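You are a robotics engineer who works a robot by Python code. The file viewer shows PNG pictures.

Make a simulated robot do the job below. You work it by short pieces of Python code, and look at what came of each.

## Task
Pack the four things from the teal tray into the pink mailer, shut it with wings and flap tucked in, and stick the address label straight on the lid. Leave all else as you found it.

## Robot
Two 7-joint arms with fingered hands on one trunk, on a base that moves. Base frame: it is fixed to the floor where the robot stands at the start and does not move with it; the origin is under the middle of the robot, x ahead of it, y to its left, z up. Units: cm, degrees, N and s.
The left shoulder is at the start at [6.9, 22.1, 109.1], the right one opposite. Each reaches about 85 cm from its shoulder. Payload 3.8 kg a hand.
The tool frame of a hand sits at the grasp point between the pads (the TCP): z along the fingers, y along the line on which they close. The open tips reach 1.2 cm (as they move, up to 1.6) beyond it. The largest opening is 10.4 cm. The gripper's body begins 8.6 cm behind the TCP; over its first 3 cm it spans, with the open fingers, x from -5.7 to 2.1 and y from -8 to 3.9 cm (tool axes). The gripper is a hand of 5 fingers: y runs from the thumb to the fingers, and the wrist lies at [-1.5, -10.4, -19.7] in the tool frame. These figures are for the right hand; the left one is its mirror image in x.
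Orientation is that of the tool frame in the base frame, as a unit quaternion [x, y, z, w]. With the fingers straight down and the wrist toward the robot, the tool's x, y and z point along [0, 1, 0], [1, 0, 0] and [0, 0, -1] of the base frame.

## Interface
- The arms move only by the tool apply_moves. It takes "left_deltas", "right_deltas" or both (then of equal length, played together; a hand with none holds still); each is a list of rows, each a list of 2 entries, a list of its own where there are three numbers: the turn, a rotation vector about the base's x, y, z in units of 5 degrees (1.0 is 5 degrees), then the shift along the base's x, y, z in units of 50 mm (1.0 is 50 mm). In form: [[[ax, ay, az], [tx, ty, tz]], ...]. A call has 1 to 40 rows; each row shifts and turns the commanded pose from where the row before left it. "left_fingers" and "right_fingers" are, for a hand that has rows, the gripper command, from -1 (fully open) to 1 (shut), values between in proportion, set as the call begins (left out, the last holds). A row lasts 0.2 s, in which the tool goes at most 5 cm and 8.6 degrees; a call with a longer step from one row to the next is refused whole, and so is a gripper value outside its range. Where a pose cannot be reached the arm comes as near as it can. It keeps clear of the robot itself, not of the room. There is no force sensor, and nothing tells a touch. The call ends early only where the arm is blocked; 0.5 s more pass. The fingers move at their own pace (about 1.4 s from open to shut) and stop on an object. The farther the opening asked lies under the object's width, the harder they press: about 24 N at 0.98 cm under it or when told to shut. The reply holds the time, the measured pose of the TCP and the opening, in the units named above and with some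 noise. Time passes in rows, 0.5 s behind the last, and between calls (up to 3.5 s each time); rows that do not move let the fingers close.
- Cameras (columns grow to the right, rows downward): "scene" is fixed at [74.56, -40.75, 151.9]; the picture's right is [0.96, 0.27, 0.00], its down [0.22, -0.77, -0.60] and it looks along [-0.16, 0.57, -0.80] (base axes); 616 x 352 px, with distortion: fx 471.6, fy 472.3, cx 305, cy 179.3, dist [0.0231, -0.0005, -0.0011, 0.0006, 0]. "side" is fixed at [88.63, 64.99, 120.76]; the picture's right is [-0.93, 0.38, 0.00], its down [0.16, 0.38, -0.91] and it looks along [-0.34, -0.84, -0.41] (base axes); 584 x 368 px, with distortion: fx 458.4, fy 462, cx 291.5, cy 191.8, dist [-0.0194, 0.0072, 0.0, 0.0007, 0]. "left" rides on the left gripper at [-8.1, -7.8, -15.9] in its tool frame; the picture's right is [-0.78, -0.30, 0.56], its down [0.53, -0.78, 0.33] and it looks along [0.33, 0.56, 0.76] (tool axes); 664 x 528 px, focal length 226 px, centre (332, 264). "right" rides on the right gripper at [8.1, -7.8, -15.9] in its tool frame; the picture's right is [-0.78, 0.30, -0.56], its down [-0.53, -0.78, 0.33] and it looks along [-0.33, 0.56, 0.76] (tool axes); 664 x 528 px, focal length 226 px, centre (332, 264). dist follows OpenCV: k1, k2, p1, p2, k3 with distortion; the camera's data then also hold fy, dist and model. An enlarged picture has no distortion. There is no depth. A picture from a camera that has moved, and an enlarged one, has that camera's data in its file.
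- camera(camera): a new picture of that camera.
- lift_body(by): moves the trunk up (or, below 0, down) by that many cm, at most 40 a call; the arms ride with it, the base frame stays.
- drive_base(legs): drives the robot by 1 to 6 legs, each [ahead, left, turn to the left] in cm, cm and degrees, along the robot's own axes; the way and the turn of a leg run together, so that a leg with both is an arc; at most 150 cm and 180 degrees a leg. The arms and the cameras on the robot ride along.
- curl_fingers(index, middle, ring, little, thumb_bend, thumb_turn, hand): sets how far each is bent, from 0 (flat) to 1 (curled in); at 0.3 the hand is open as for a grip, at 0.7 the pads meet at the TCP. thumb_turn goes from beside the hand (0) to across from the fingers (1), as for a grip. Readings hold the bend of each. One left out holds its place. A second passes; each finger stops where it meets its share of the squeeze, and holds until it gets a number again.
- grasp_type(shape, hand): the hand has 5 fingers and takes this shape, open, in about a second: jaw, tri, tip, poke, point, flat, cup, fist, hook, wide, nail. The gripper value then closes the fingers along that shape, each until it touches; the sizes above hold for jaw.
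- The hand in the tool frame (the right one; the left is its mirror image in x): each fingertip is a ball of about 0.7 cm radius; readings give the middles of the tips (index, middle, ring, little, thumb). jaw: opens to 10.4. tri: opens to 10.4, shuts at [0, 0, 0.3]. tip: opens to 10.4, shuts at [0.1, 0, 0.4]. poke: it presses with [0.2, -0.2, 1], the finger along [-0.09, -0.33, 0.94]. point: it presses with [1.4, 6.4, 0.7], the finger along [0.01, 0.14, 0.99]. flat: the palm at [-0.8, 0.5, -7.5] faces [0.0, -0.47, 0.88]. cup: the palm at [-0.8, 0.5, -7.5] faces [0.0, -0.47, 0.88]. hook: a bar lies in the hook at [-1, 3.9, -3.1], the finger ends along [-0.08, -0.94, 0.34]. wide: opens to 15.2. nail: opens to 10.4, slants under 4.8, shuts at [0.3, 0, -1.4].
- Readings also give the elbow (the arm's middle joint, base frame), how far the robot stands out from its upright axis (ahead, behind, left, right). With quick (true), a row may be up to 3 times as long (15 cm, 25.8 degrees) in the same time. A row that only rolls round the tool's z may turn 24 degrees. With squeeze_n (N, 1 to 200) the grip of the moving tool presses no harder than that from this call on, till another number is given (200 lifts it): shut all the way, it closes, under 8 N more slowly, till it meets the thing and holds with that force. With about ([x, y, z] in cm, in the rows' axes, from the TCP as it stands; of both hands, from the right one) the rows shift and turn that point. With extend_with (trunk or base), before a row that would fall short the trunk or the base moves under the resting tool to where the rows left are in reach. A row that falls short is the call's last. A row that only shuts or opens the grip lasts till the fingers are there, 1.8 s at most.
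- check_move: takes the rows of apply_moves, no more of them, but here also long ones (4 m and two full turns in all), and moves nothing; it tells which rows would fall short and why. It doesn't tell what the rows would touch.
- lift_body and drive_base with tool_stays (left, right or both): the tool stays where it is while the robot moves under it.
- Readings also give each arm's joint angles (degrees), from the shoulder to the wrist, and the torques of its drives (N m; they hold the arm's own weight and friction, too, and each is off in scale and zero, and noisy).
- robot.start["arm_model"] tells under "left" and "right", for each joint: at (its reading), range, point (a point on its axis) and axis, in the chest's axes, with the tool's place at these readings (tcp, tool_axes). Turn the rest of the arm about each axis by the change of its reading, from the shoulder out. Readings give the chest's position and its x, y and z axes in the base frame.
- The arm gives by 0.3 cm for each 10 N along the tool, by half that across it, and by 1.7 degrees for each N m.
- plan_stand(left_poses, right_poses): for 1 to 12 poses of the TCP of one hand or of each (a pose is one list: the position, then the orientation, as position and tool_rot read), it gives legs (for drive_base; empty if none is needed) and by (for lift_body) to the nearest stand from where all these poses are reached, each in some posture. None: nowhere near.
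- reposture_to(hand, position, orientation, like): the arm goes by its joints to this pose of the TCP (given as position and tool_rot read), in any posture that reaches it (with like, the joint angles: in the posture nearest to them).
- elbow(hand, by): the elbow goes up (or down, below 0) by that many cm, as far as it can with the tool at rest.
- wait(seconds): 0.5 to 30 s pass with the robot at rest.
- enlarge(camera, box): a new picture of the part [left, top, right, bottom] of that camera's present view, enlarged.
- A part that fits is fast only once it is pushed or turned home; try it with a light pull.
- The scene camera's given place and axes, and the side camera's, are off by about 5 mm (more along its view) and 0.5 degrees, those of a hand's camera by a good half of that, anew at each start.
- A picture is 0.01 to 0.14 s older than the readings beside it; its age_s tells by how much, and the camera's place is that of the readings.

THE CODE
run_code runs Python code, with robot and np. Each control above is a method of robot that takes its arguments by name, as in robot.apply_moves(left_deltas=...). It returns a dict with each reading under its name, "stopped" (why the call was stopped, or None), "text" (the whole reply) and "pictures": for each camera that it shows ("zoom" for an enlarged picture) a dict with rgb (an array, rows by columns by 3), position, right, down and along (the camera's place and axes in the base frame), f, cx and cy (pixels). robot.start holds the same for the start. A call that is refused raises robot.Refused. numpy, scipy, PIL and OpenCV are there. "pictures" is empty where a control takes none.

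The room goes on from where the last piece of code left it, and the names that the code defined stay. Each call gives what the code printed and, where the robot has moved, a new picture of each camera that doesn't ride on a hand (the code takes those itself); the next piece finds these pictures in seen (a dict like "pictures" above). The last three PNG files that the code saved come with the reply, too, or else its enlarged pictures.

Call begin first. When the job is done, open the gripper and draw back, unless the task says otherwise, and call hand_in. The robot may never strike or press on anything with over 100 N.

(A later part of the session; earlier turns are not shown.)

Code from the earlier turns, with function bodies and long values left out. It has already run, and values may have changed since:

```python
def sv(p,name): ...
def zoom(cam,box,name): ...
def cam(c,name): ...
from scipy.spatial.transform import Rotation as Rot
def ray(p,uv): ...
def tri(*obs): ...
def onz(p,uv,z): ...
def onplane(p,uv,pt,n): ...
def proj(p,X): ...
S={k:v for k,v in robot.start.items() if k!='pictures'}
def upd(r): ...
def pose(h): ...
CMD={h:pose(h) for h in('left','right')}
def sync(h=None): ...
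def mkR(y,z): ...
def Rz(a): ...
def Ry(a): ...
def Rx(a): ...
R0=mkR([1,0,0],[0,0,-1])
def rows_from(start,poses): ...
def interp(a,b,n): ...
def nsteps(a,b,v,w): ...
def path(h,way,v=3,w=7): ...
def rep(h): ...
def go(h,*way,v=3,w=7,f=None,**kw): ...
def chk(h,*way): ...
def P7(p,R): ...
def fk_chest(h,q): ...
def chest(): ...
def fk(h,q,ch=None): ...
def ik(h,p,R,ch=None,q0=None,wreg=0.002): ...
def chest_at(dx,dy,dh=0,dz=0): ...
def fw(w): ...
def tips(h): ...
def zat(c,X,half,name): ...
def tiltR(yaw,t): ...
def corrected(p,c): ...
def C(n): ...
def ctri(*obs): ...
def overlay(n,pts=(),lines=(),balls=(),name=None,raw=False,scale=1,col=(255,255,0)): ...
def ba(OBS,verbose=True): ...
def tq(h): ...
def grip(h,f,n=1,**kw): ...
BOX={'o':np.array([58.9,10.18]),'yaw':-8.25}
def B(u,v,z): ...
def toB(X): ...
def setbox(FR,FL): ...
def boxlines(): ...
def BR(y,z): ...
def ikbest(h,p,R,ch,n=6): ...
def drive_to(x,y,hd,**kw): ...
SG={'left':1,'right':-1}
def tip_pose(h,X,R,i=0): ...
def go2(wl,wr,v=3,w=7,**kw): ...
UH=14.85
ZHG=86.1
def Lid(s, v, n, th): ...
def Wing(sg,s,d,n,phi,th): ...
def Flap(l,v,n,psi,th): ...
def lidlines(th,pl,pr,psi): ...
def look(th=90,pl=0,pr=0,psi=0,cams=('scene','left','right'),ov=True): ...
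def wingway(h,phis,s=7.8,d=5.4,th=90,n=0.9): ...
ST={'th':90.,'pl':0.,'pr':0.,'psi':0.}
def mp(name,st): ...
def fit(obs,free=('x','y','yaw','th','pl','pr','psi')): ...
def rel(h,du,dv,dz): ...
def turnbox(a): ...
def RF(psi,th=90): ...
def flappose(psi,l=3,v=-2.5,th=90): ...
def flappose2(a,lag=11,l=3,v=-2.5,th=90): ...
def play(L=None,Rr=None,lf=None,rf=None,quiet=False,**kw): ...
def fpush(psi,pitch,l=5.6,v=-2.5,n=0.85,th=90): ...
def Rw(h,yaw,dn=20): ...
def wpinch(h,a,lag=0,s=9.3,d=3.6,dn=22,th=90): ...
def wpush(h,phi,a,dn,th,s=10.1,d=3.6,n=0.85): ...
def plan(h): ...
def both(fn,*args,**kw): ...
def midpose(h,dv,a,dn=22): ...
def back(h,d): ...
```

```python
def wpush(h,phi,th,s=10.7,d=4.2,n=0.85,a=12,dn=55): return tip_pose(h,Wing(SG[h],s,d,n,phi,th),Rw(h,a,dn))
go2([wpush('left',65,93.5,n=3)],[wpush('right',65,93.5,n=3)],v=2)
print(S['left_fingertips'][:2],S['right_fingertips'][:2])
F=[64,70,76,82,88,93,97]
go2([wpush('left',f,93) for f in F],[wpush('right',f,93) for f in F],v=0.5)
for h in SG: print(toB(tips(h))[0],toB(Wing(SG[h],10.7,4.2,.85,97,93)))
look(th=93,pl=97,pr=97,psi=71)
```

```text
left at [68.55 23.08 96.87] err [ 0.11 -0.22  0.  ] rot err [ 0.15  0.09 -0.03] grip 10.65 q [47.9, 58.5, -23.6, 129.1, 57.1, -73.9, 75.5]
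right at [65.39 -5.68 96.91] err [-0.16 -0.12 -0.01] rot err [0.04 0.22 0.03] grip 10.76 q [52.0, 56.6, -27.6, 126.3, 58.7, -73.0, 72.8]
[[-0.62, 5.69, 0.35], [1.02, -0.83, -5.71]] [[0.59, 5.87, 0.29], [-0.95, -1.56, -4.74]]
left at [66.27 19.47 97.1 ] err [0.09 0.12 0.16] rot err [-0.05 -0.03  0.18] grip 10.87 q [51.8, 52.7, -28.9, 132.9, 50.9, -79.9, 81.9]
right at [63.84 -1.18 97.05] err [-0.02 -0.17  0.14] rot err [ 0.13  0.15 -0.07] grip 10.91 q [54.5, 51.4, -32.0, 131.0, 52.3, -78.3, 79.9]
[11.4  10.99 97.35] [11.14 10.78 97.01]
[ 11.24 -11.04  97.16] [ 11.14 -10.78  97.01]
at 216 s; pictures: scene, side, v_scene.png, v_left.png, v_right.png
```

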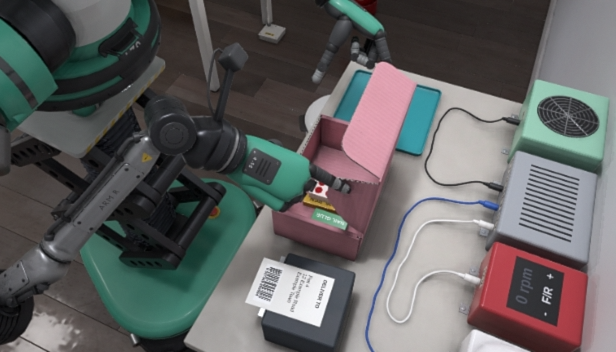

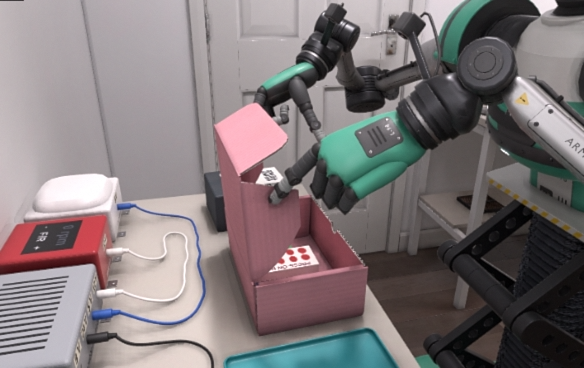

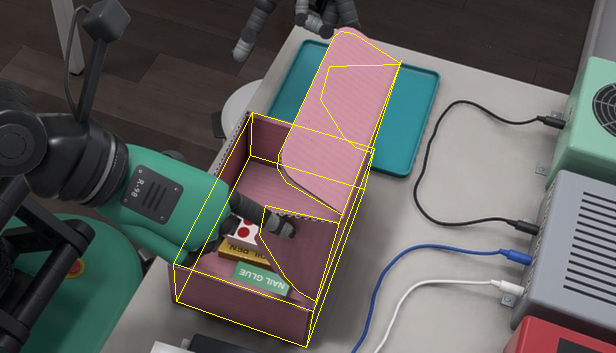

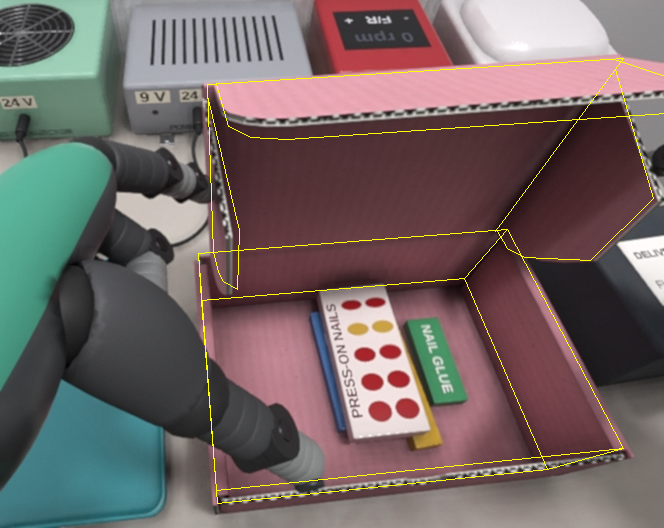

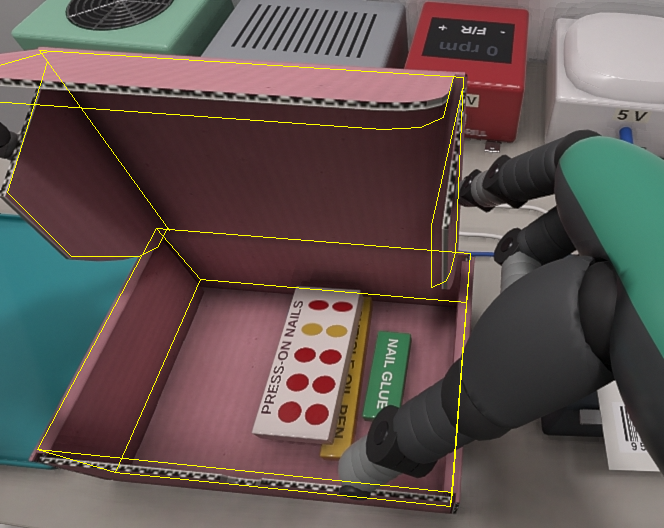

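```python
BOX['o']=B(-0.3,0,0)[:2]
TIP0={h:toB(CMD[h][0]+CMD[h][1].apply(S[h+'_fingertips'][0])) for h in SG};print(TIP0)
TOFF={h:np.array(S[h+'_fingertips'][0]) for h in SG}
def swing(h,da,dv=0.12,dr=0.0):
    u,v,z=TIP0[h];a=np.radians(da);du,dz=u-UH,z-ZHG;k=1+dr/np.hypot(du,dz)
    X=B(UH+k*(du*np.cos(a)-dz*np.sin(a)),v-SG[h]*dv,ZHG+k*(du*np.sin(a)+dz*np.cos(a)));R=Rw(h,12,55)
    return (X-R.apply(TOFF[h]),R)
D=list(range(0,30,4))
go2([swing('left',a,dr=-0.1) for a in D],[swing('right',a,dr=-0.1) for a in D],v=0.9)
look(th=66,pl=95,pr=95,psi=66)
```

```text
{'left': array([11.63, 10.84, 97.19]), 'right': array([ 11.54, -10.86,  97.04])}
left at [61.56 19.7  94.28] err [ 0.12 -0.03  0.22] rot err [ 0.06 -0.12  0.13] grip 10.69 q [42.0, 59.8, -27.1, 143.3, 47.2, -75.9, 88.4]
right at [59.01 -0.61 94.08] err [-0.21 -0.21  0.08] rot err [0.04 0.22 0.03] grip 10.48 q [45.1, 58.8, -30.5, 141.2, 48.9, -74.1, 85.7]
at 219 s; pictures: scene, side, v_scene.png, v_left.png, v_right.png
```

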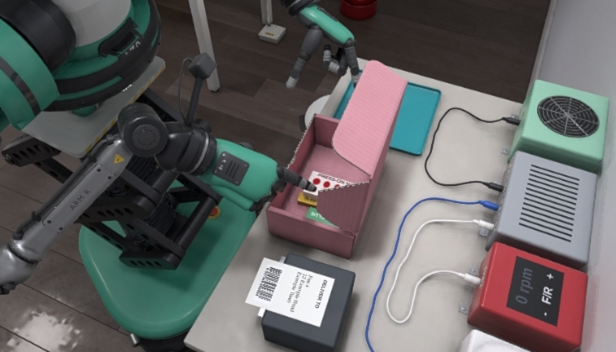

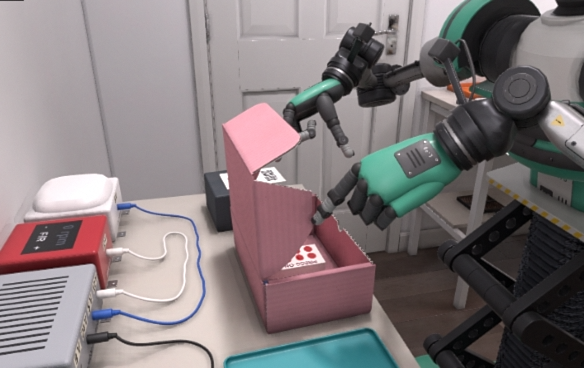

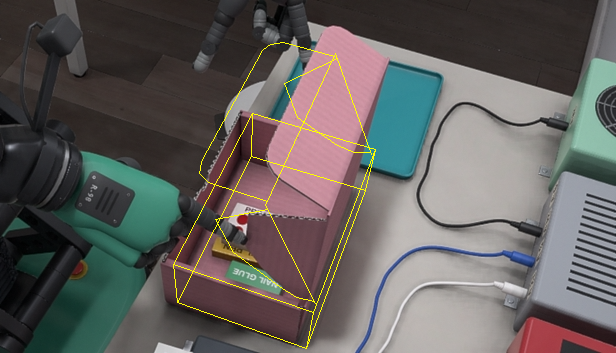

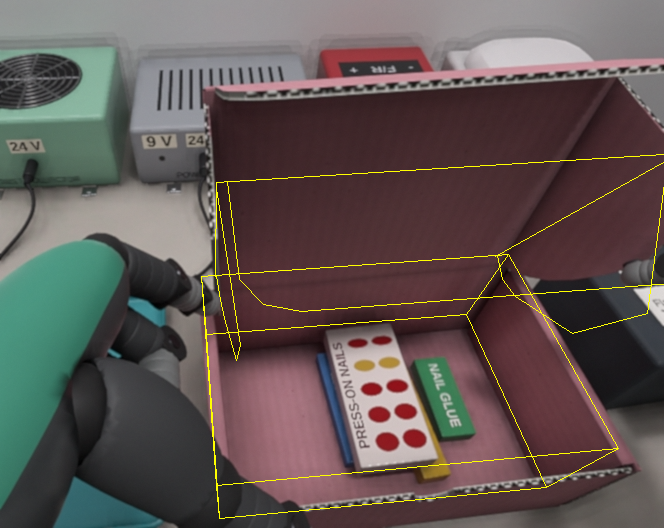

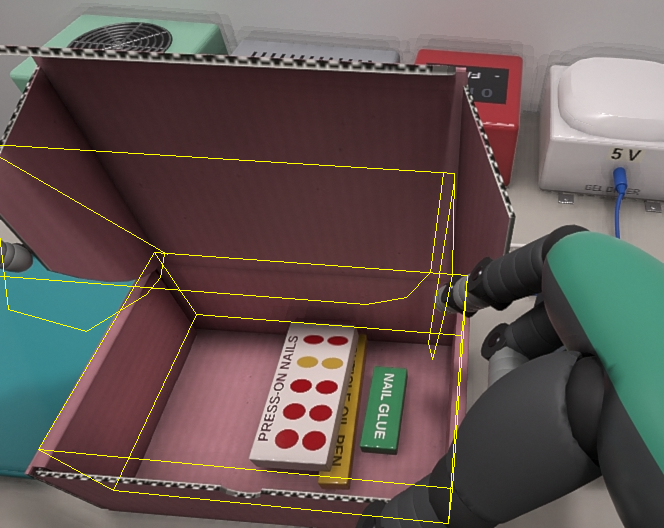

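```python
r=upd(robot.drive_base(legs=[[-5,0,0]]));sync();print(S['robot x, y, heading'])
go2([(B(1,20,99),Rw('left',10,55))],[(B(1,-20,99),Rw('right',10,55))])
BOX['o']=B(-1.3,0,0)[:2]
look(th=90,pl=68,pr=66,psi=66,ov=False)
```

```text
[10.07, 15.64, -7.9]
left at [62.33 29.44 99.04] err [-0.17 -0.06  0.04] rot err [-0.03  0.19  0.16] grip 10.59 q [36.8, 73.8, -9.6, 129.6, 72.9, -64.9, 68.7]
right at [ 58.15 -10.11  99.12] err [-0.13  0.16  0.12] rot err [ 0.1   0.11 -0.02] grip 10.27 q [45.5, 68.7, -17.5, 126.3, 72.7, -67.1, 65.0]
at 222 s; pictures: scene, side, v_scene.png, v_left.png, v_right.png
```

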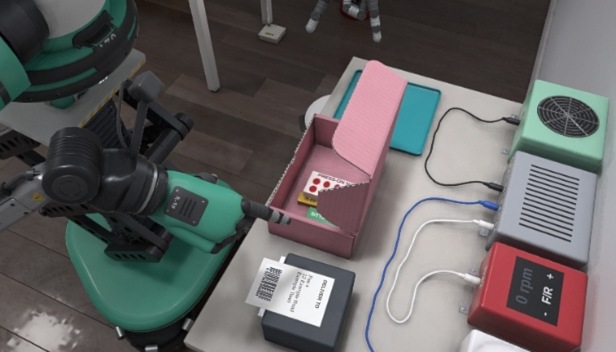

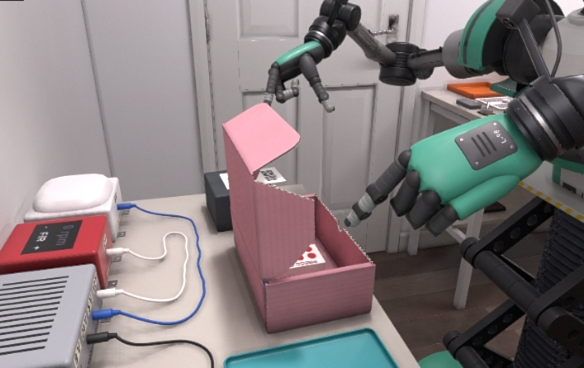

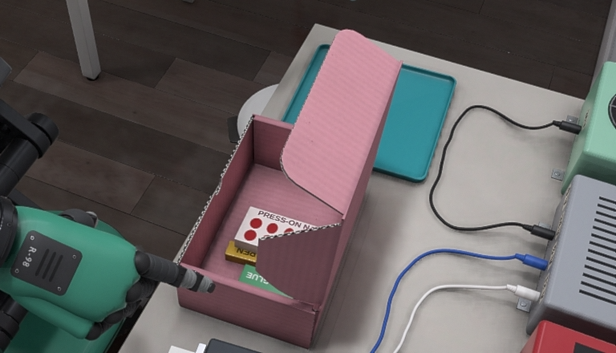

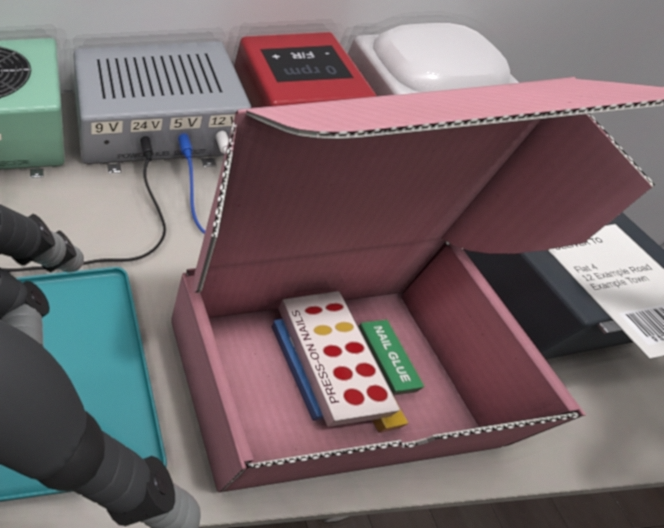

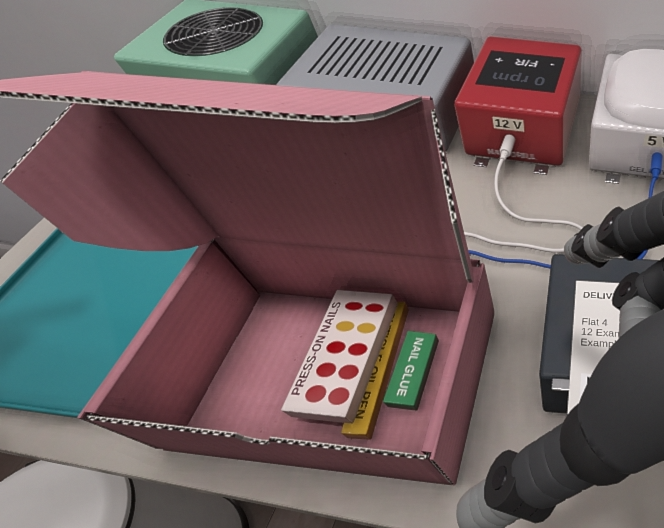

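```python
fit({'v_scene':{'FL':(252,114),'FRb':(179,306),'BRb':(311,349),'LR':(343,216),'WRu':(259,240),'WRl':(256,273)},
'v_left':{'HR':(457,248),'FR':(583,413),'LL':(236,112),'FL':(243,468),'FLb':(219,491),'WRu':(653,183),'WRl':(594,232),'LR':(578,77)},
'v_right':{'LR':(428,99),'HL':(205,245),'FL':(80,417),'FR':(433,458),'FRb':(456,483),'WLu':(2,181),'WLl':(66,238),'LL':(88,73)}},free=('x','y','yaw','th','pl','pr'))
zat('left',B(13.5,-10.6,86),22,'k1');zat('right',B(13.5,-10.6,86),32,'k2');zat('right',B(13.5,10.6,86),22,'k3')
```

```text
{'o': array([58.05,  9.49]), 'yaw': -4.842093383103381} {'th': 94.3, 'pl': 71.2, 'pr': 65.7, 'psi': 66.0} rms 0.23
at 222 s; pictures: k1.png, k2.png, k3.png
```

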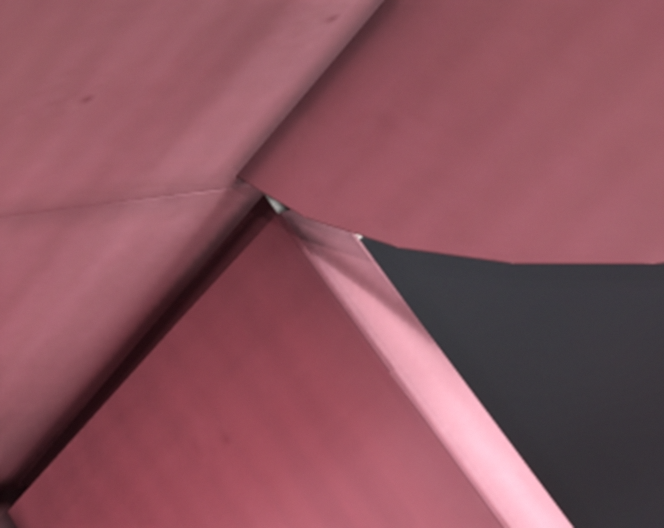

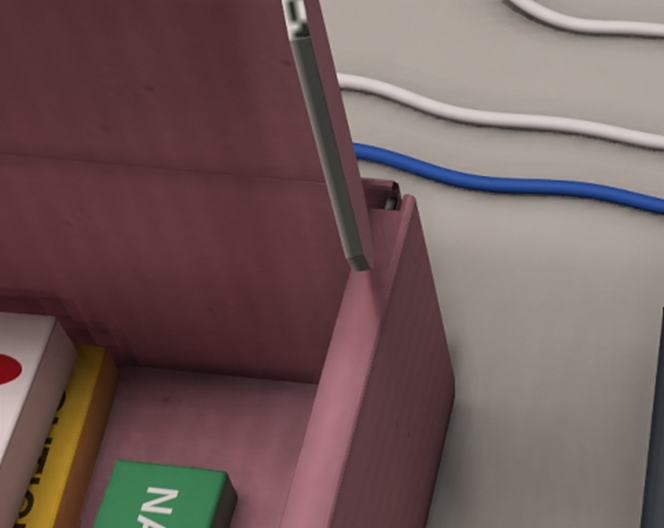

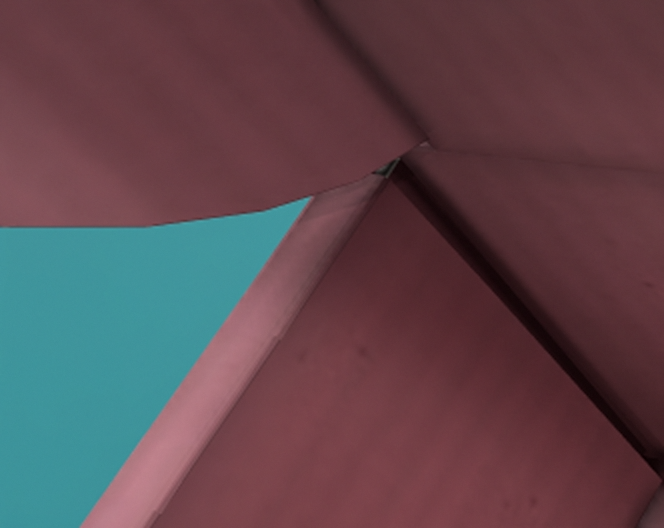

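```python
upd(robot.grasp_type(shape='tri',hand='left'))
grip('left',fw(5.8),n=3)
TL=np.array(S['left_fingertips']);TR=np.array(S['right_fingertips']);print(TL,TR)
def clampL(phi,th,n=0.85,dr=0.0,yawin=0.0):
    # thumb tip on the wing, index over the flap
    a=Lid(0,0,0,th);es=Lid(1,0,0,th)-a;en=Lid(0,0,1,th)-a;ev=Lid(0,1,0,th)-a
    y=es*6.3+en*2.0-ev*2.7
    R=mkR(y,-ev)  # y is projected below
    y=y/np.linalg.norm(y);z=-ev+yawin*en;z=z-y*(z@y);R=mkR(y,z)
    return (Wing(1,9.9+dr,3.9,n,phi,th)-R.apply(TL[4]),R)
def pushR(phi,th,n=0.85,dr=0):
    R=Rw('right',12,55);return (Wing(-1,9.4+dr,3.7,n,phi,th)-R.apply(TR[0]),R)
def toLid(X,th):
    b=toB(X);t=np.radians(th);du,dz=b[...,0]-UH,b[...,2]-ZHG
    return np.stack([-du*np.cos(t)+dz*np.sin(t),b[...,1],du*np.sin(t)+dz*np.cos(t)],-1)
p,R=clampL(99,94,yawin=0.15);T=toLid(p+R.apply(TL),94);print(T)
print('gap over flap',(T[:2,0]-14.4)*np.sin(np.radians(66))+T[:2,2]*np.cos(np.radians(66))-0.85)
wl=[(B(4,27,100),clampL(70,94,yawin=.15)[1]),clampL(70,94,n=4,yawin=.15),clampL(99,94,yawin=.15),clampL(99,65,yawin=.15),clampL(97,35,yawin=.15)]
wr=[pushR(66,94,n=6),pushR(66,94,n=4),pushR(99,94),pushR(99,65),pushR(97,35)]
print(robot.check_move(left_deltas=rows_from(CMD['left'],wl),right_deltas=rows_from(CMD['right'],wr))['text'])
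q=S['left_joint angles']
for p,R in wl:
    q,e=ik('left',p,R,None,q);print(q.round(0),round(e,2),toB(fk('left',q)[2][[3,5]]).round(1).tolist(),toB(p+R.apply([-8.1,-7.8,-15.9])))
```

```text
grip 5.83 [[-0.92, 3.69, 0.42], [0.92, 3.55, 0.4], [2.5, -0.7, -5.5], [3.61, -0.84, -6.22], [-0.05, -3.62, 0.24]]
[[-0.92  3.69  0.42]
 [ 0.92  3.55  0.4 ]
 [ 2.5  -0.7  -5.5 ]
 [ 3.61 -0.84 -6.22]
 [-0.05 -3.62  0.24]] [[ 0.59  5.38  0.37]
 [-1.01 -0.74 -5.76]
 [-2.54 -0.92 -6.26]
 [-3.5  -0.92 -6.75]
 [ 0.79 -6.36  0.04]]
[[16.49  7.63 -2.77]
 [15.93  7.96 -1.04]
 [14.17 15.19 -0.92]
 [14.07 16.06  0.08]
 [ 9.9  10.68 -3.98]]
gap over flap [-0.07  0.12]
every row is in reach
left fingertips at the last pose, as now bent (base frame): [[58.3, 17.3, 93.3], [59.7, 17.5, 94.4], [61.9, 24.6, 93.4], [62.6, 25.4, 94.2], [63.3, 19.9, 88.5]]
right fingertips at the last pose, as now bent (base frame): [[62.0, -1.6, 88.5], [54.8, -4.5, 92.6], [54.1, -5.9, 92.2], [53.8, -6.9, 91.9], [50.7, 1.8, 88.9]]
[ 37.  25.  23.  84. 118. -94. -44.] 0.0 [[-26.3, 36.6, 86.7], [1.7, 49.2, 98.5]] [ -6.38  43.32 102.22]
[ 53.  14.   8.  66. 106. -85. -53.] 0.0 [[-19.1, 30.4, 89.9], [12.2, 36.6, 97.9]] [  4.15  30.72 101.56]
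[ 49.  10.   5.  76. 103. -79. -50.] 0.0 [[-20.6, 28.4, 87.8], [10.6, 31.7, 98.0]] [  2.46  25.86 101.67]
[ 36.   7.  10.  89. 108. -87. -77.] 0.0 [[-25.5, 27.0, 83.9], [5.3, 31.7, 94.4]] [-3.54 25.86 93.72]
[  28.    4.   13.   90.  110.  -98. -112.] 0.0 [[-29.3, 26.0, 82.0], [2.5, 31.9, 88.5]] [-4.88 26.   83.51]
at 225 s; pictures: scene, side
```

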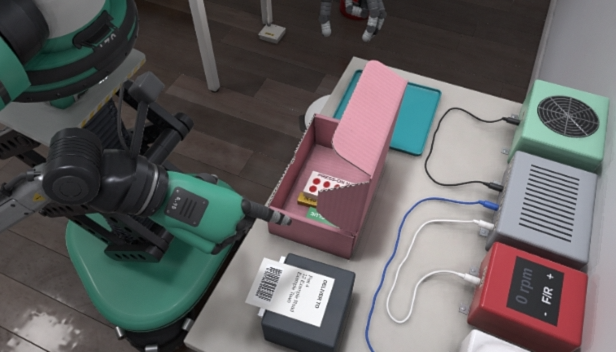

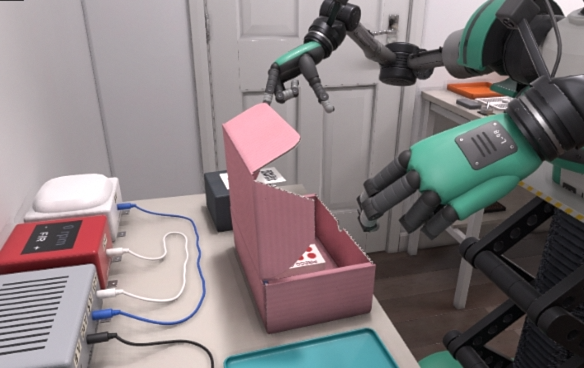

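```python
YI=0.15
go2([(B(4,28,101),clampL(70,94,yawin=YI)[1]),clampL(72,94,n=6,dr=0.6,yawin=YI),clampL(72,94,n=2,dr=0.5,yawin=YI)],[pushR(66,94,n=6),pushR(66,94,n=4),pushR(66,94,n=2)],v=2)
print(toLid(tips('left'),94)[[0,1,4]],toLid(tips('right'),94)[0])
look(th=94,pl=71,pr=66,psi=66,cams=('scene','left','side'))
```

```text
left at [72.78 20.6  99.94] err [-0.04 -0.1   0.05] rot err [ 0.23 -0.08 -0.11] grip 5.79 q [51.3, 21.9, -4.8, 71.6, 117.5, -74.6, -53.3]
right at [64.46 -4.23 95.58] err [ 0.03  0.21 -0.04] rot err [ 0.08  0.31 -0.11] grip 10.43 q [56.0, 49.6, -32.2, 117.4, 55.7, -72.0, 68.2]
[[16.95 10.4  -1.96]
 [16.47 10.72 -0.18]
 [10.28 13.4  -3.11]] [  9.3  -13.6   -2.42]
at 230 s; pictures: scene, side, v_scene.png, v_left.png, v_side.png
```

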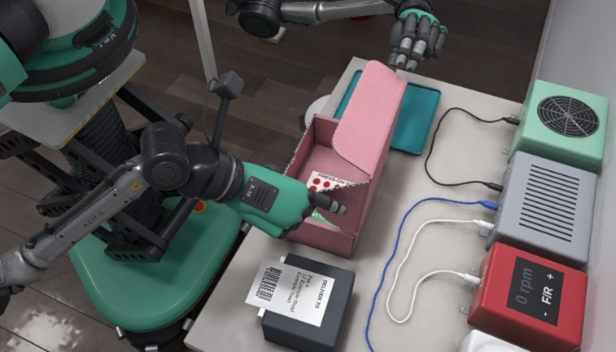

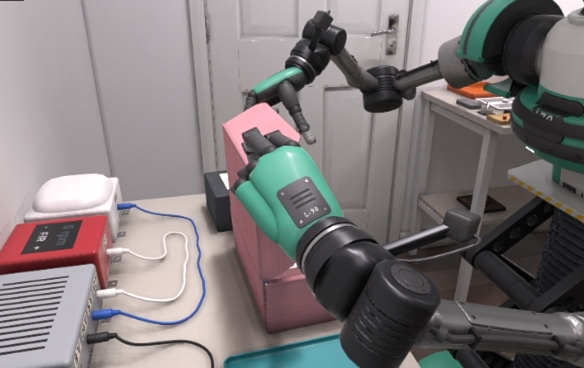

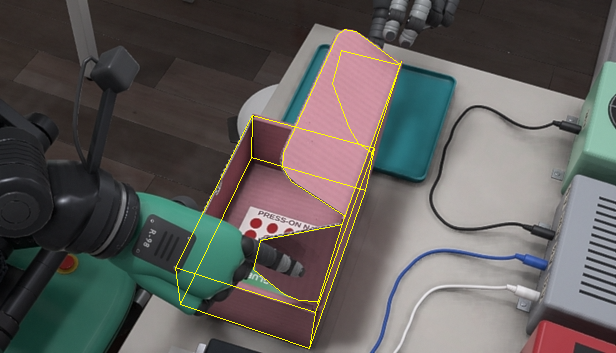

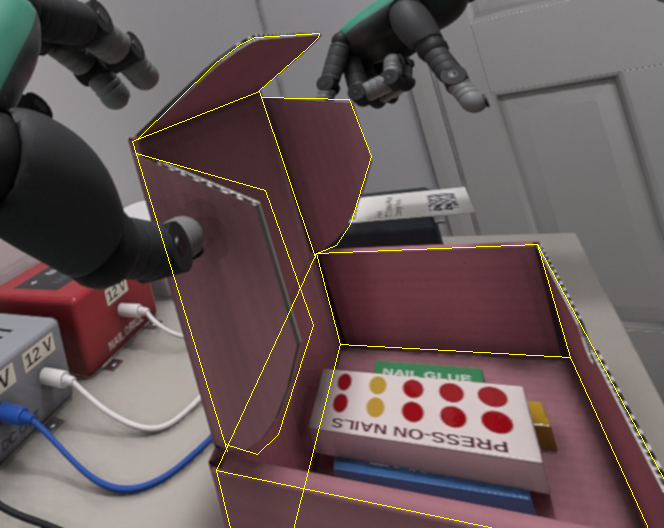

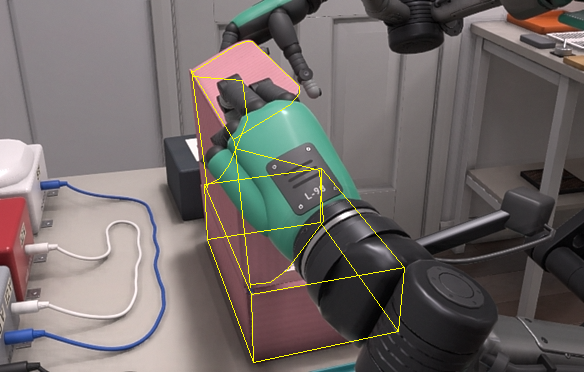

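```python
F=[66,72,78,84,90,96,101]
go2([clampL(f,94,dr=0.5,yawin=YI) for f in F],[pushR(f,94) for f in F],v=0.5)
print(toLid(tips('left'),94)[[0,1,4]],toLid(tips('right'),94)[0])
look(th=94,pl=98,pr=98,psi=66)
```

```text
left at [71.64 17.81 99.93] err [-0.03  0.04 -0.02] rot err [ 0.32 -0.07 -0.13] grip 5.85 q [48.9, 20.2, -5.9, 76.6, 115.7, -71.1, -51.7]
right at [63.45 -1.17 95.71] err [-0.03 -0.02  0.  ] rot err [ 0.18  0.29 -0.37] grip 10.54 q [57.1, 46.3, -34.7, 120.7, 51.3, -75.1, 73.3]
[[16.88  7.52 -2.86]
 [16.4   7.84 -1.08]
 [10.28 10.66 -3.93]] [  9.32 -10.8   -3.59]
at 232 s; pictures: scene, side, v_scene.png, v_left.png, v_right.png
```

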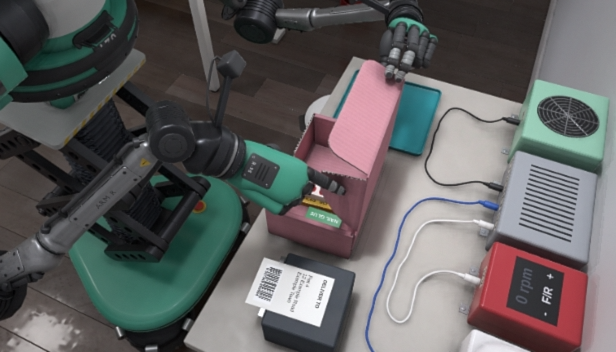

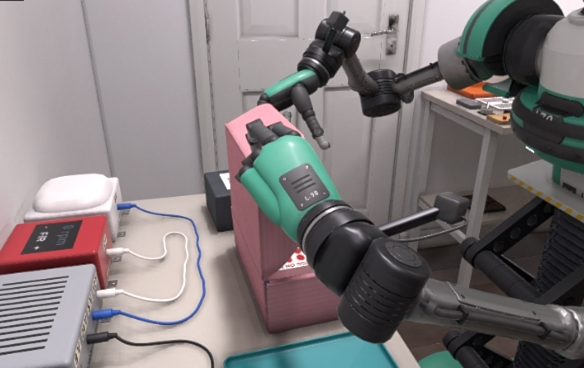

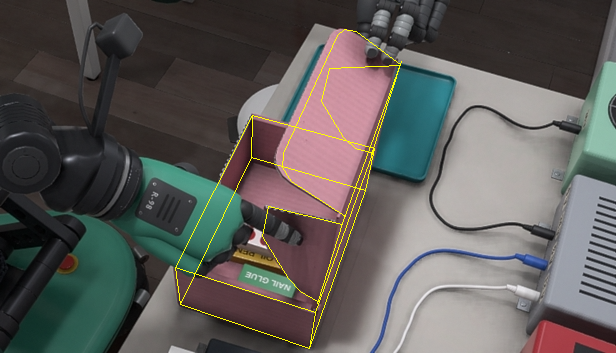

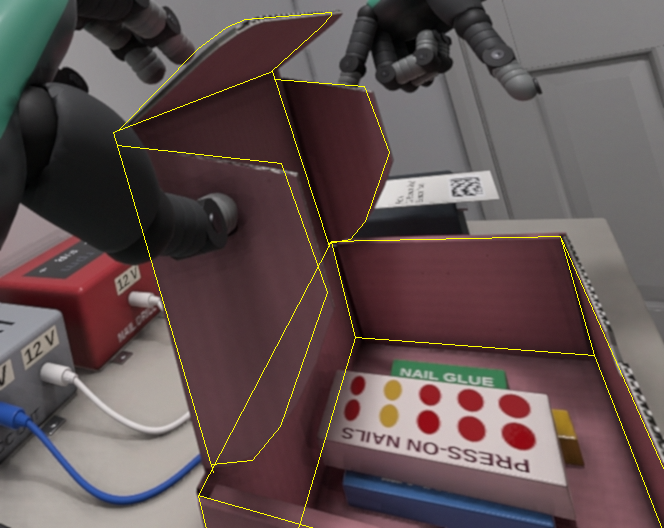

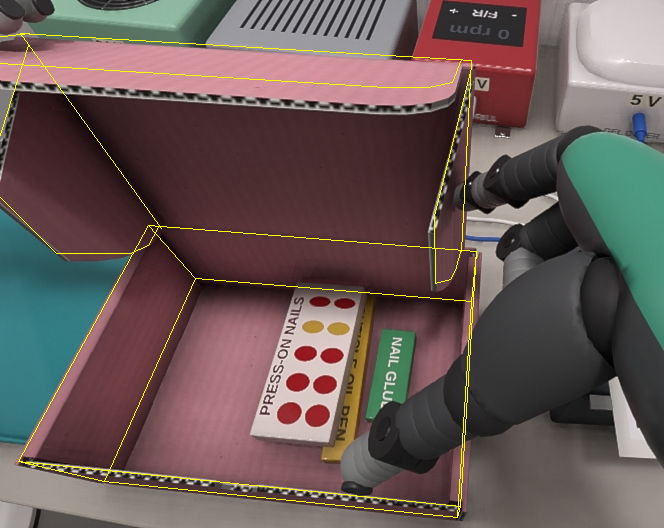

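```python
seq=[(92,0.1),(90,-0.15),(87,-0.3),(84,-0.3),(81,-0.3),(78,-0.3),(75,-0.3),(72,-0.3)]
go2([clampL(101,t,dr=d,yawin=YI) for t,d in seq],[pushR(101,t) for t,d in seq],v=0.6)
print(toLid(tips('left'),72)[[0,1,4]],toLid(tips('right'),72)[0])
look(th=72,pl=98,pr=98,psi=70)
```

```text
left at [66.67 18.35 97.4 ] err [-0.22  0.18 -0.04] rot err [ 0.07 -0.01  0.2 ] grip 4.9 q [37.8, 18.4, -0.9, 86.8, 118.7, -75.0, -74.1]
right at [59.92 -0.83 93.88] err [-0.19  0.03  0.05] rot err [ 0.15  0.09 -0.27] grip 10.53 q [51.0, 51.8, -33.9, 128.4, 50.0, -72.5, 77.3]
[[15.78  7.87 -3.13]
 [15.34  8.14 -1.41]
 [ 9.96 10.51 -4.09]] [  9.42 -10.6   -3.72]
at 236 s; pictures: scene, side, v_scene.png, v_left.png, v_right.png
```

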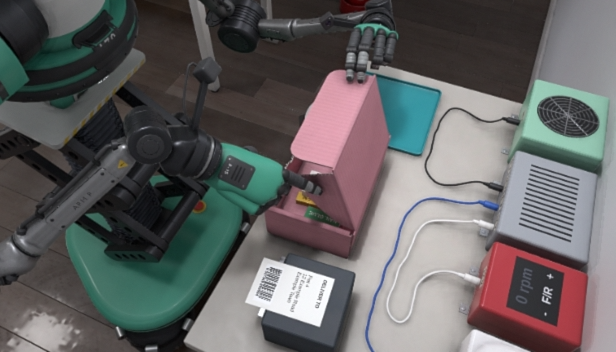

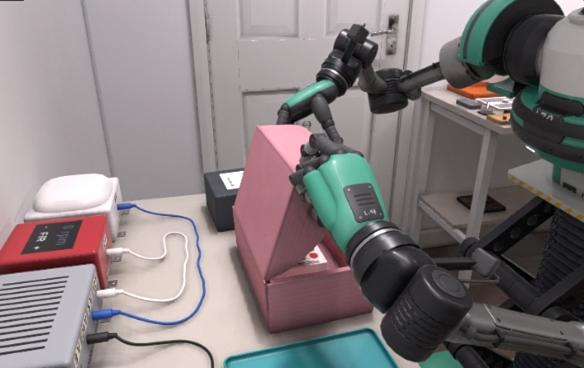

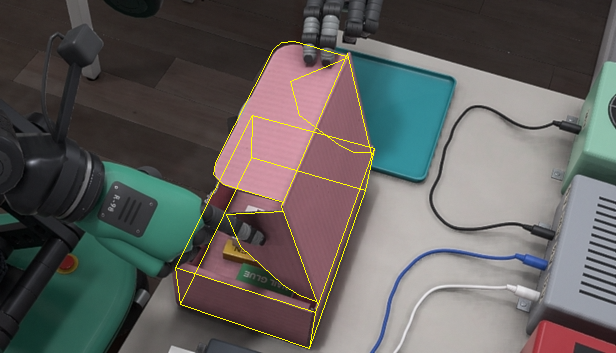

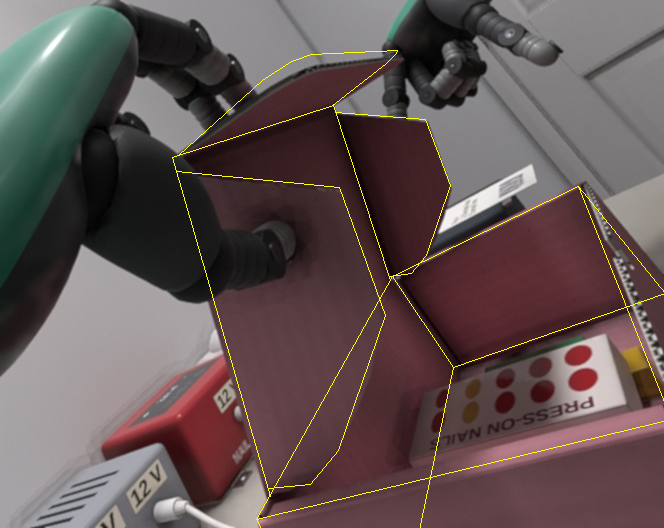

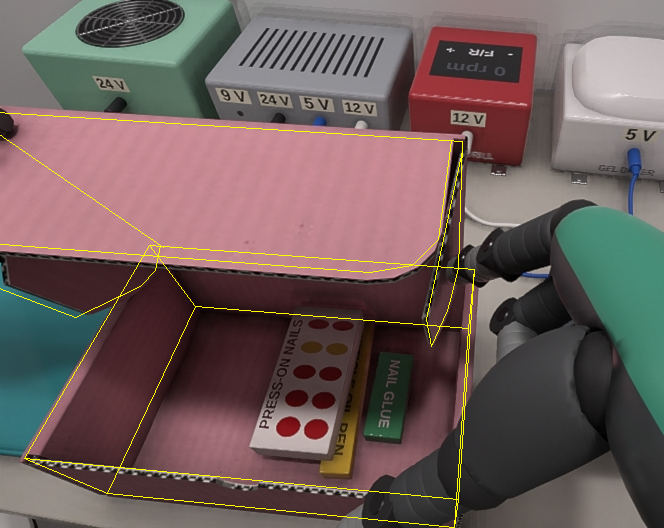

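```python
seq=[(t,-0.1) for t in(69,66,63,60,57,54,50)]
go2([clampL(99,t,dr=d,yawin=YI) for t,d in seq],[pushR(99,t) for t,d in seq],v=0.7)
print(toLid(tips('left'),50)[[0,1,4]],toLid(tips('right'),50)[0])
look(th=50,pl=98,pr=98,psi=75)
```

```text
left at [62.83 18.75 94.3 ] err [-0.2   0.11  0.07] rot err [0.24 0.06 0.02] grip 4.94 q [29.8, 15.3, 3.1, 91.4, 119.6, -83.3, -97.7]
right at [57.52 -0.68 90.99] err [-0.16  0.11  0.16] rot err [ 0.3   0.06 -0.26] grip 10.46 q [43.6, 56.1, -33.3, 133.4, 46.5, -68.3, 79.9]
[[16.13  7.94 -3.02]
 [15.69  8.2  -1.29]
 [10.23 10.55 -3.98]] [  9.53 -10.69  -3.68]
at 239 s; pictures: scene, side, v_scene.png, v_left.png, v_right.png
```

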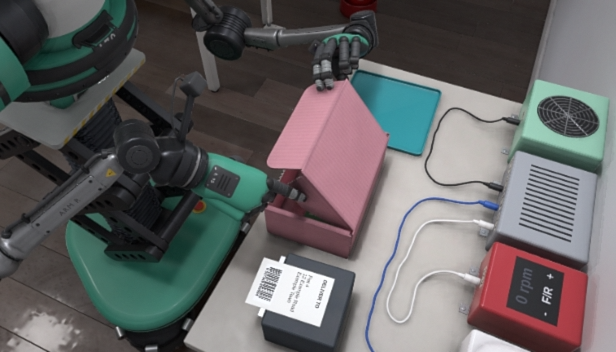

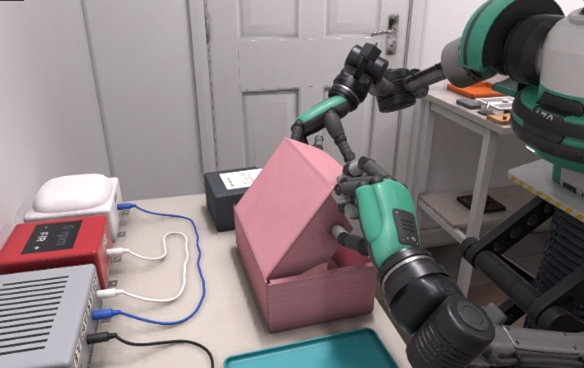

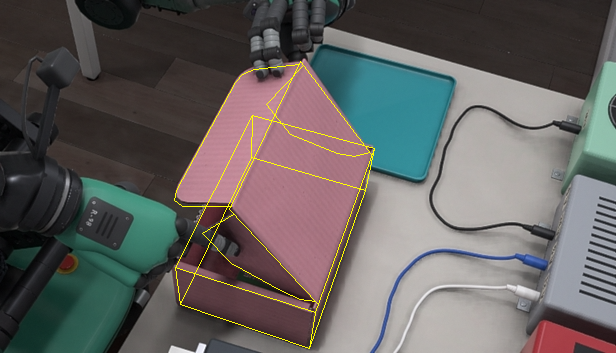

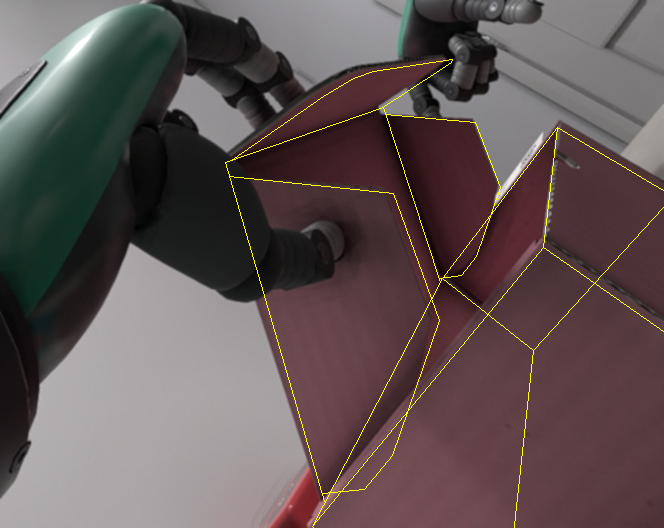

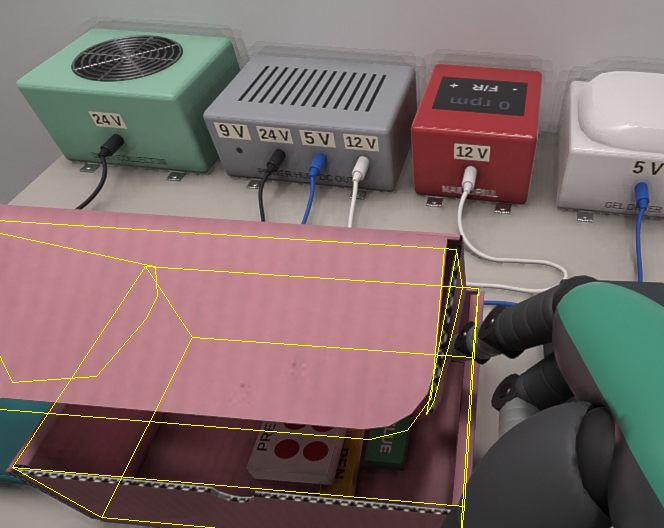

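```python
seq=[(t,-0.1) for t in(47,44,41)]
go2([clampL(98,t,dr=d,yawin=YI) for t,d in seq],[pushR(98,t) for t,d in seq],v=0.7)
def rot_about(P,c,rv):
    Q=Rot.from_rotvec(rv);return (c+Q.apply(P[0]-c),Q*P[1])
en=Lid(0,0,1,41)-Lid(0,0,0,41);c=tips('left')[:2].mean(0)
for sgn in(1,-1):
    P=rot_about(CMD['left'],c,sgn*np.radians(11)*en);t=toB(P[0]+P[1].apply(S['left_fingertips'][4]));print(sgn,t)
    if t[1]>11.2: PL=P
go2([PL],[pushR(80,41)],v=0.4,w=2)
go('right',(CMD['right'][0]+B(0,-3,2)-B(0,0,0),None),(B(-4,-20,98),None))
look(th=41,pl=91,pr=91,psi=75,cams=('scene','side','right'))
```

```text
left at [61.67 18.87 92.63] err [-0.23  0.07  0.16] rot err [ 0.01 -0.18  0.19] grip 4.95 q [27.8, 14.1, 4.1, 91.1, 119.5, -87.4, -108.4]
right at [56.86 -0.64 89.47] err [-0.18  0.16  0.09] rot err [ 0.3   0.06 -0.26] grip 10.46 q [40.6, 57.2, -33.5, 134.3, 44.3, -66.1, 80.6]
1 [ 4.31 11.62 90.16]
-1 [ 5.    9.32 89.55]
left at [61.62 19.43 92.73] err [-0.07  0.06  0.04] rot err [ 0.04 -0.08  0.08] grip 5.35 q [22.6, 17.6, 4.9, 102.4, 113.0, -78.4, -103.8]
right at [56.84 -1.81 89.67] err [-0.29  0.16  0.08] rot err [ 0.23  0.1  -0.09] grip 10.45 q [39.8, 59.5, -31.8, 134.3, 46.7, -64.6, 79.5]
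right at [52.12 -9.94 98.04] err [-0.25  0.16  0.04] rot err [ 0.12  0.07 -0.18] grip 10.45 q [36.0, 104.4, -18.2, 138.9, 84.8, -37.7, 74.4]
at 244 s; pictures: scene, side, v_scene.png, v_side.png, v_right.png
```

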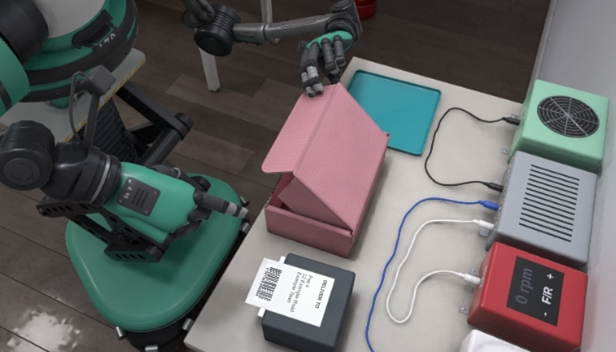

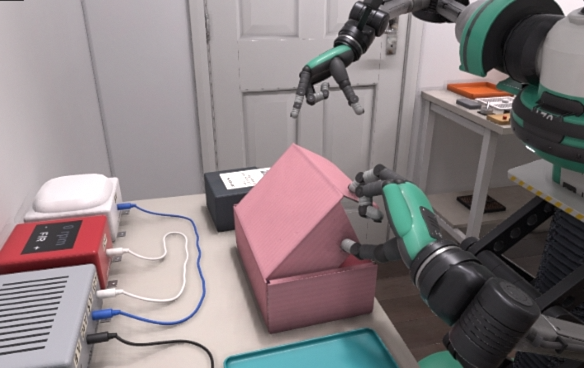

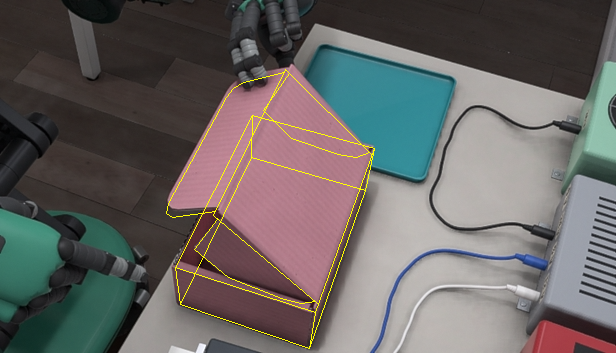

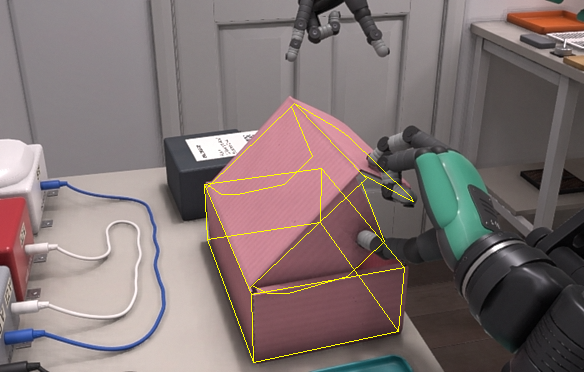

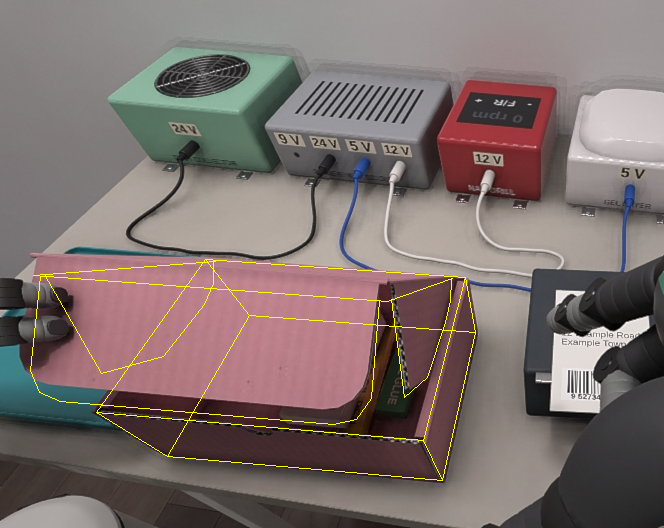

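```python
go('right',(B(-1,-16,103),Rw('right',5,75)))
upd(robot.grasp_type(shape='tri',hand='right'))
grip('right',fw(5.0),n=3)
TR=np.array(S['right_fingertips'])
from scipy.optimize import brentq
def tuck(psi,th,l=4.0,v=-1.0,n=0.85,gap=0.0):
    X=Flap(l,v,n,psi,th)
    def mk(a):
        R=Rz(BOX['yaw'])*Ry(-a)*R0;return (X-R.apply(TR[4]),R)
    def g(a):
        p,R=mk(a);return toLid(p+R.apply(TR[0]),th)[2]-(1.0+gap)
    a=brentq(g,-30,70);return mk(a)+(a,)
for psi,th in[(62,44),(62,34),(70,33),(90,33),(107,33),(107,22)]:
    p,R,a=tuck(psi,th);print(psi,th,round(a,1),toB(p),toLid(p+R.apply(TR[0]),th))
way=[tuck(58,44,gap=0)[:2]]
way=[(way[0][0]+[0,0,4],way[0][1])]+way
chk('right',*way,tuck(62,34)[:2],tuck(107,33)[:2],tuck(107,22)[:2])
```

```text
right at [ 55.23  -6.31 103.1 ] err [-0.47  0.06  0.1 ] rot err [-0.01 -0.17 -0.08] grip 10.45 q [0.4, 129.0, 28.5, 127.6, 101.1, -44.6, 68.1]
grip 4.9 [[0.86, 3.2, 0.39], [-0.92, 3.19, 0.37], [-2.43, -0.73, -5.48], [-3.65, -0.85, -6.27], [-0.01, -3.17, 0.27]]
62 44 -2.5 [ 3.6  -0.99 95.81] [12.18 -0.13  1.  ]
62 34 7.5 [ 2.09 -0.99 93.71] [12.18 -0.13  1.  ]
70 33 12.6 [ 2.1  -0.99 93.17] [12.03 -0.13  1.  ]
90 33 19.8 [ 2.77 -0.99 92.38] [11.3  -0.13  1.  ]
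107 33 20.9 [ 3.72 -0.99 91.71] [10.19 -0.13  1.  ]
107 22 31.9 [ 2.85 -0.99 89.49] [10.19 -0.13  1.  ]
right hand would fall short: row 2, 3, 4, 5, 6 (row 2: joint 2 at its end (1 is at the shoulder); short by 1.9 cm and 2.0 degrees; another posture of the arm reaches the last pose; with extend_with the robot looks for a place from which the rows are in reach)
right fingertips at the last pose, as now bent (base frame): [[63.6, 9.0, 91.0], [63.4, 7.2, 90.9], [56.9, 6.2, 93.9], [56.3, 5.0, 94.4], [58.0, 8.6, 87.6]]
at 248 s; pictures: scene, side
```

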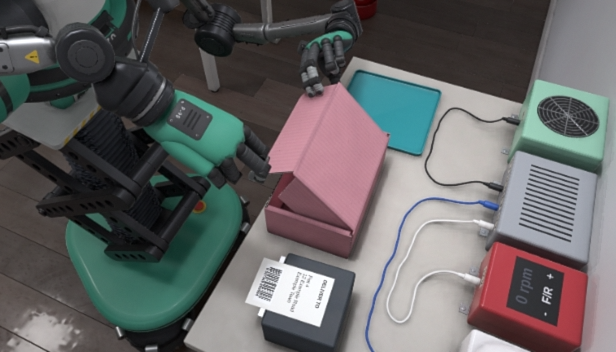

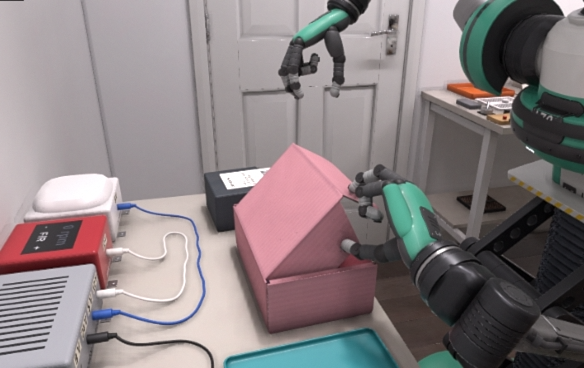

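```python
go('right',(B(1,-20,106),None))
Rt=Rz(BOX['yaw'])*Ry(-5)*R0
q,e=ik('right',B(3,-16,106),Rt,None,[85,40,-55,115,45,-95,55]);print(q,e)
r=upd(robot.reposture_to(hand='right',position=list(map(float,B(3,-16,106))),orientation=list(map(float,Rt.as_quat())),like=list(map(float,q))));sync('right');rep('right')
chk('right',*way,tuck(62,34)[:2],tuck(107,33)[:2],tuck(107,22)[:2])
```

```text
right at [ 57.16 -10.38 106.05] err [-0.19  0.14  0.05] rot err [ 0.17 -0.02 -0.06] grip 4.92 q [0.6, 124.8, 28.9, 119.9, 106.9, -49.3, 56.1]
[  88.49   46.61  -45.77  118.08   59.19 -102.12   51.14] 0.00021303371810899236
right at [ 59.64  -6.74 105.96] err [0. 0. 0.] rot err [0. 0. 0.] grip 4.92 q [96.0, 50.5, -54.5, 118.1, 63.6, -97.5, 54.2]
every row is in reach
right fingertips at the last pose, as now bent (base frame): [[63.8, 8.9, 90.9], [63.7, 7.2, 90.9], [57.2, 6.1, 93.8], [56.6, 4.9, 94.4], [58.2, 8.5, 87.5]]
at 252 s; pictures: scene, side
```

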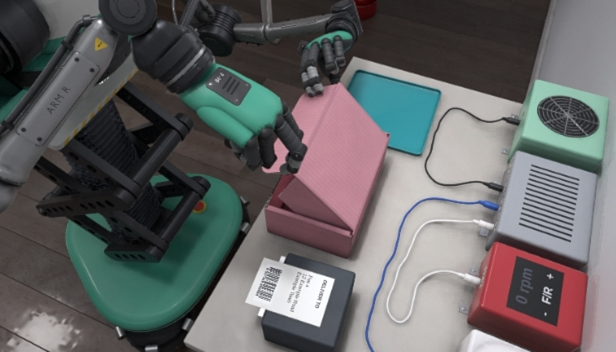

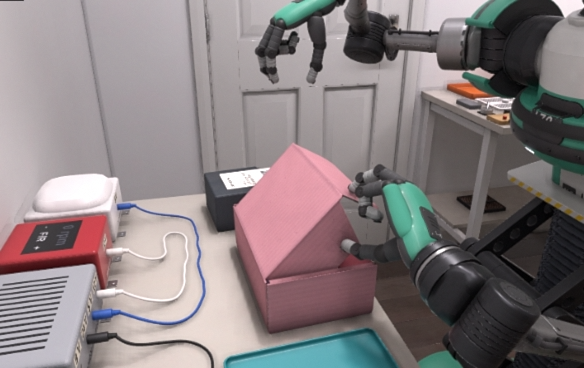

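```python
upd(robot.grasp_type(shape='jaw',hand='right'))
grip('right',fw(5.2),n=5)
upd(robot.wait(seconds=1));TR=np.array(S['right_fingertips']);print(TR)
P=tuck(60,44.5,v=-1.0)[:2]
go('right',(P[0]+[0,0,6],P[1]),(P[0]+[0,0,1.5],P[1]),v=2.5)
look(th=44,pl=91,pr=91,psi=70,cams=('side','left'))
go('right',P,tuck(60,40)[:2],tuck(60,35)[:2],v=0.6)
zat('side',B(6,2,90),100,'k1');overlay('k1',lines=boxlines()+lidlines(35,91,91,66))
```

```text
grip 5.14 [[0.62, 3.33, 0.42], [-1.14, 3.27, 0.41], [-2.69, 3.36, 0.0], [-4.26, 3.52, -1.2], [0.05, -3.36, 0.34]]
[[ 0.62  3.33  0.42]
 [-1.14  3.27  0.41]
 [-2.69  3.36  0.  ]
 [-4.26  3.52 -1.2 ]
 [ 0.05 -3.36  0.34]]
right at [62.03  8.22 97.38] err [ 0.21  0.1  -0.01] rot err [-0.03 -0.11  0.22] grip 5.14 q [94.1, 24.0, -66.4, 103.1, 57.6, -100.6, 65.6]
right at [60.47  8.16 94.09] err [ 0.11 -0.08  0.15] rot err [ 0.03 -0.18  0.14] grip 5.17 q [90.2, 29.4, -71.7, 115.8, 46.4, -96.2, 73.2]
at 261 s; pictures: scene, side, v_side.png, v_left.png, k1.png
```

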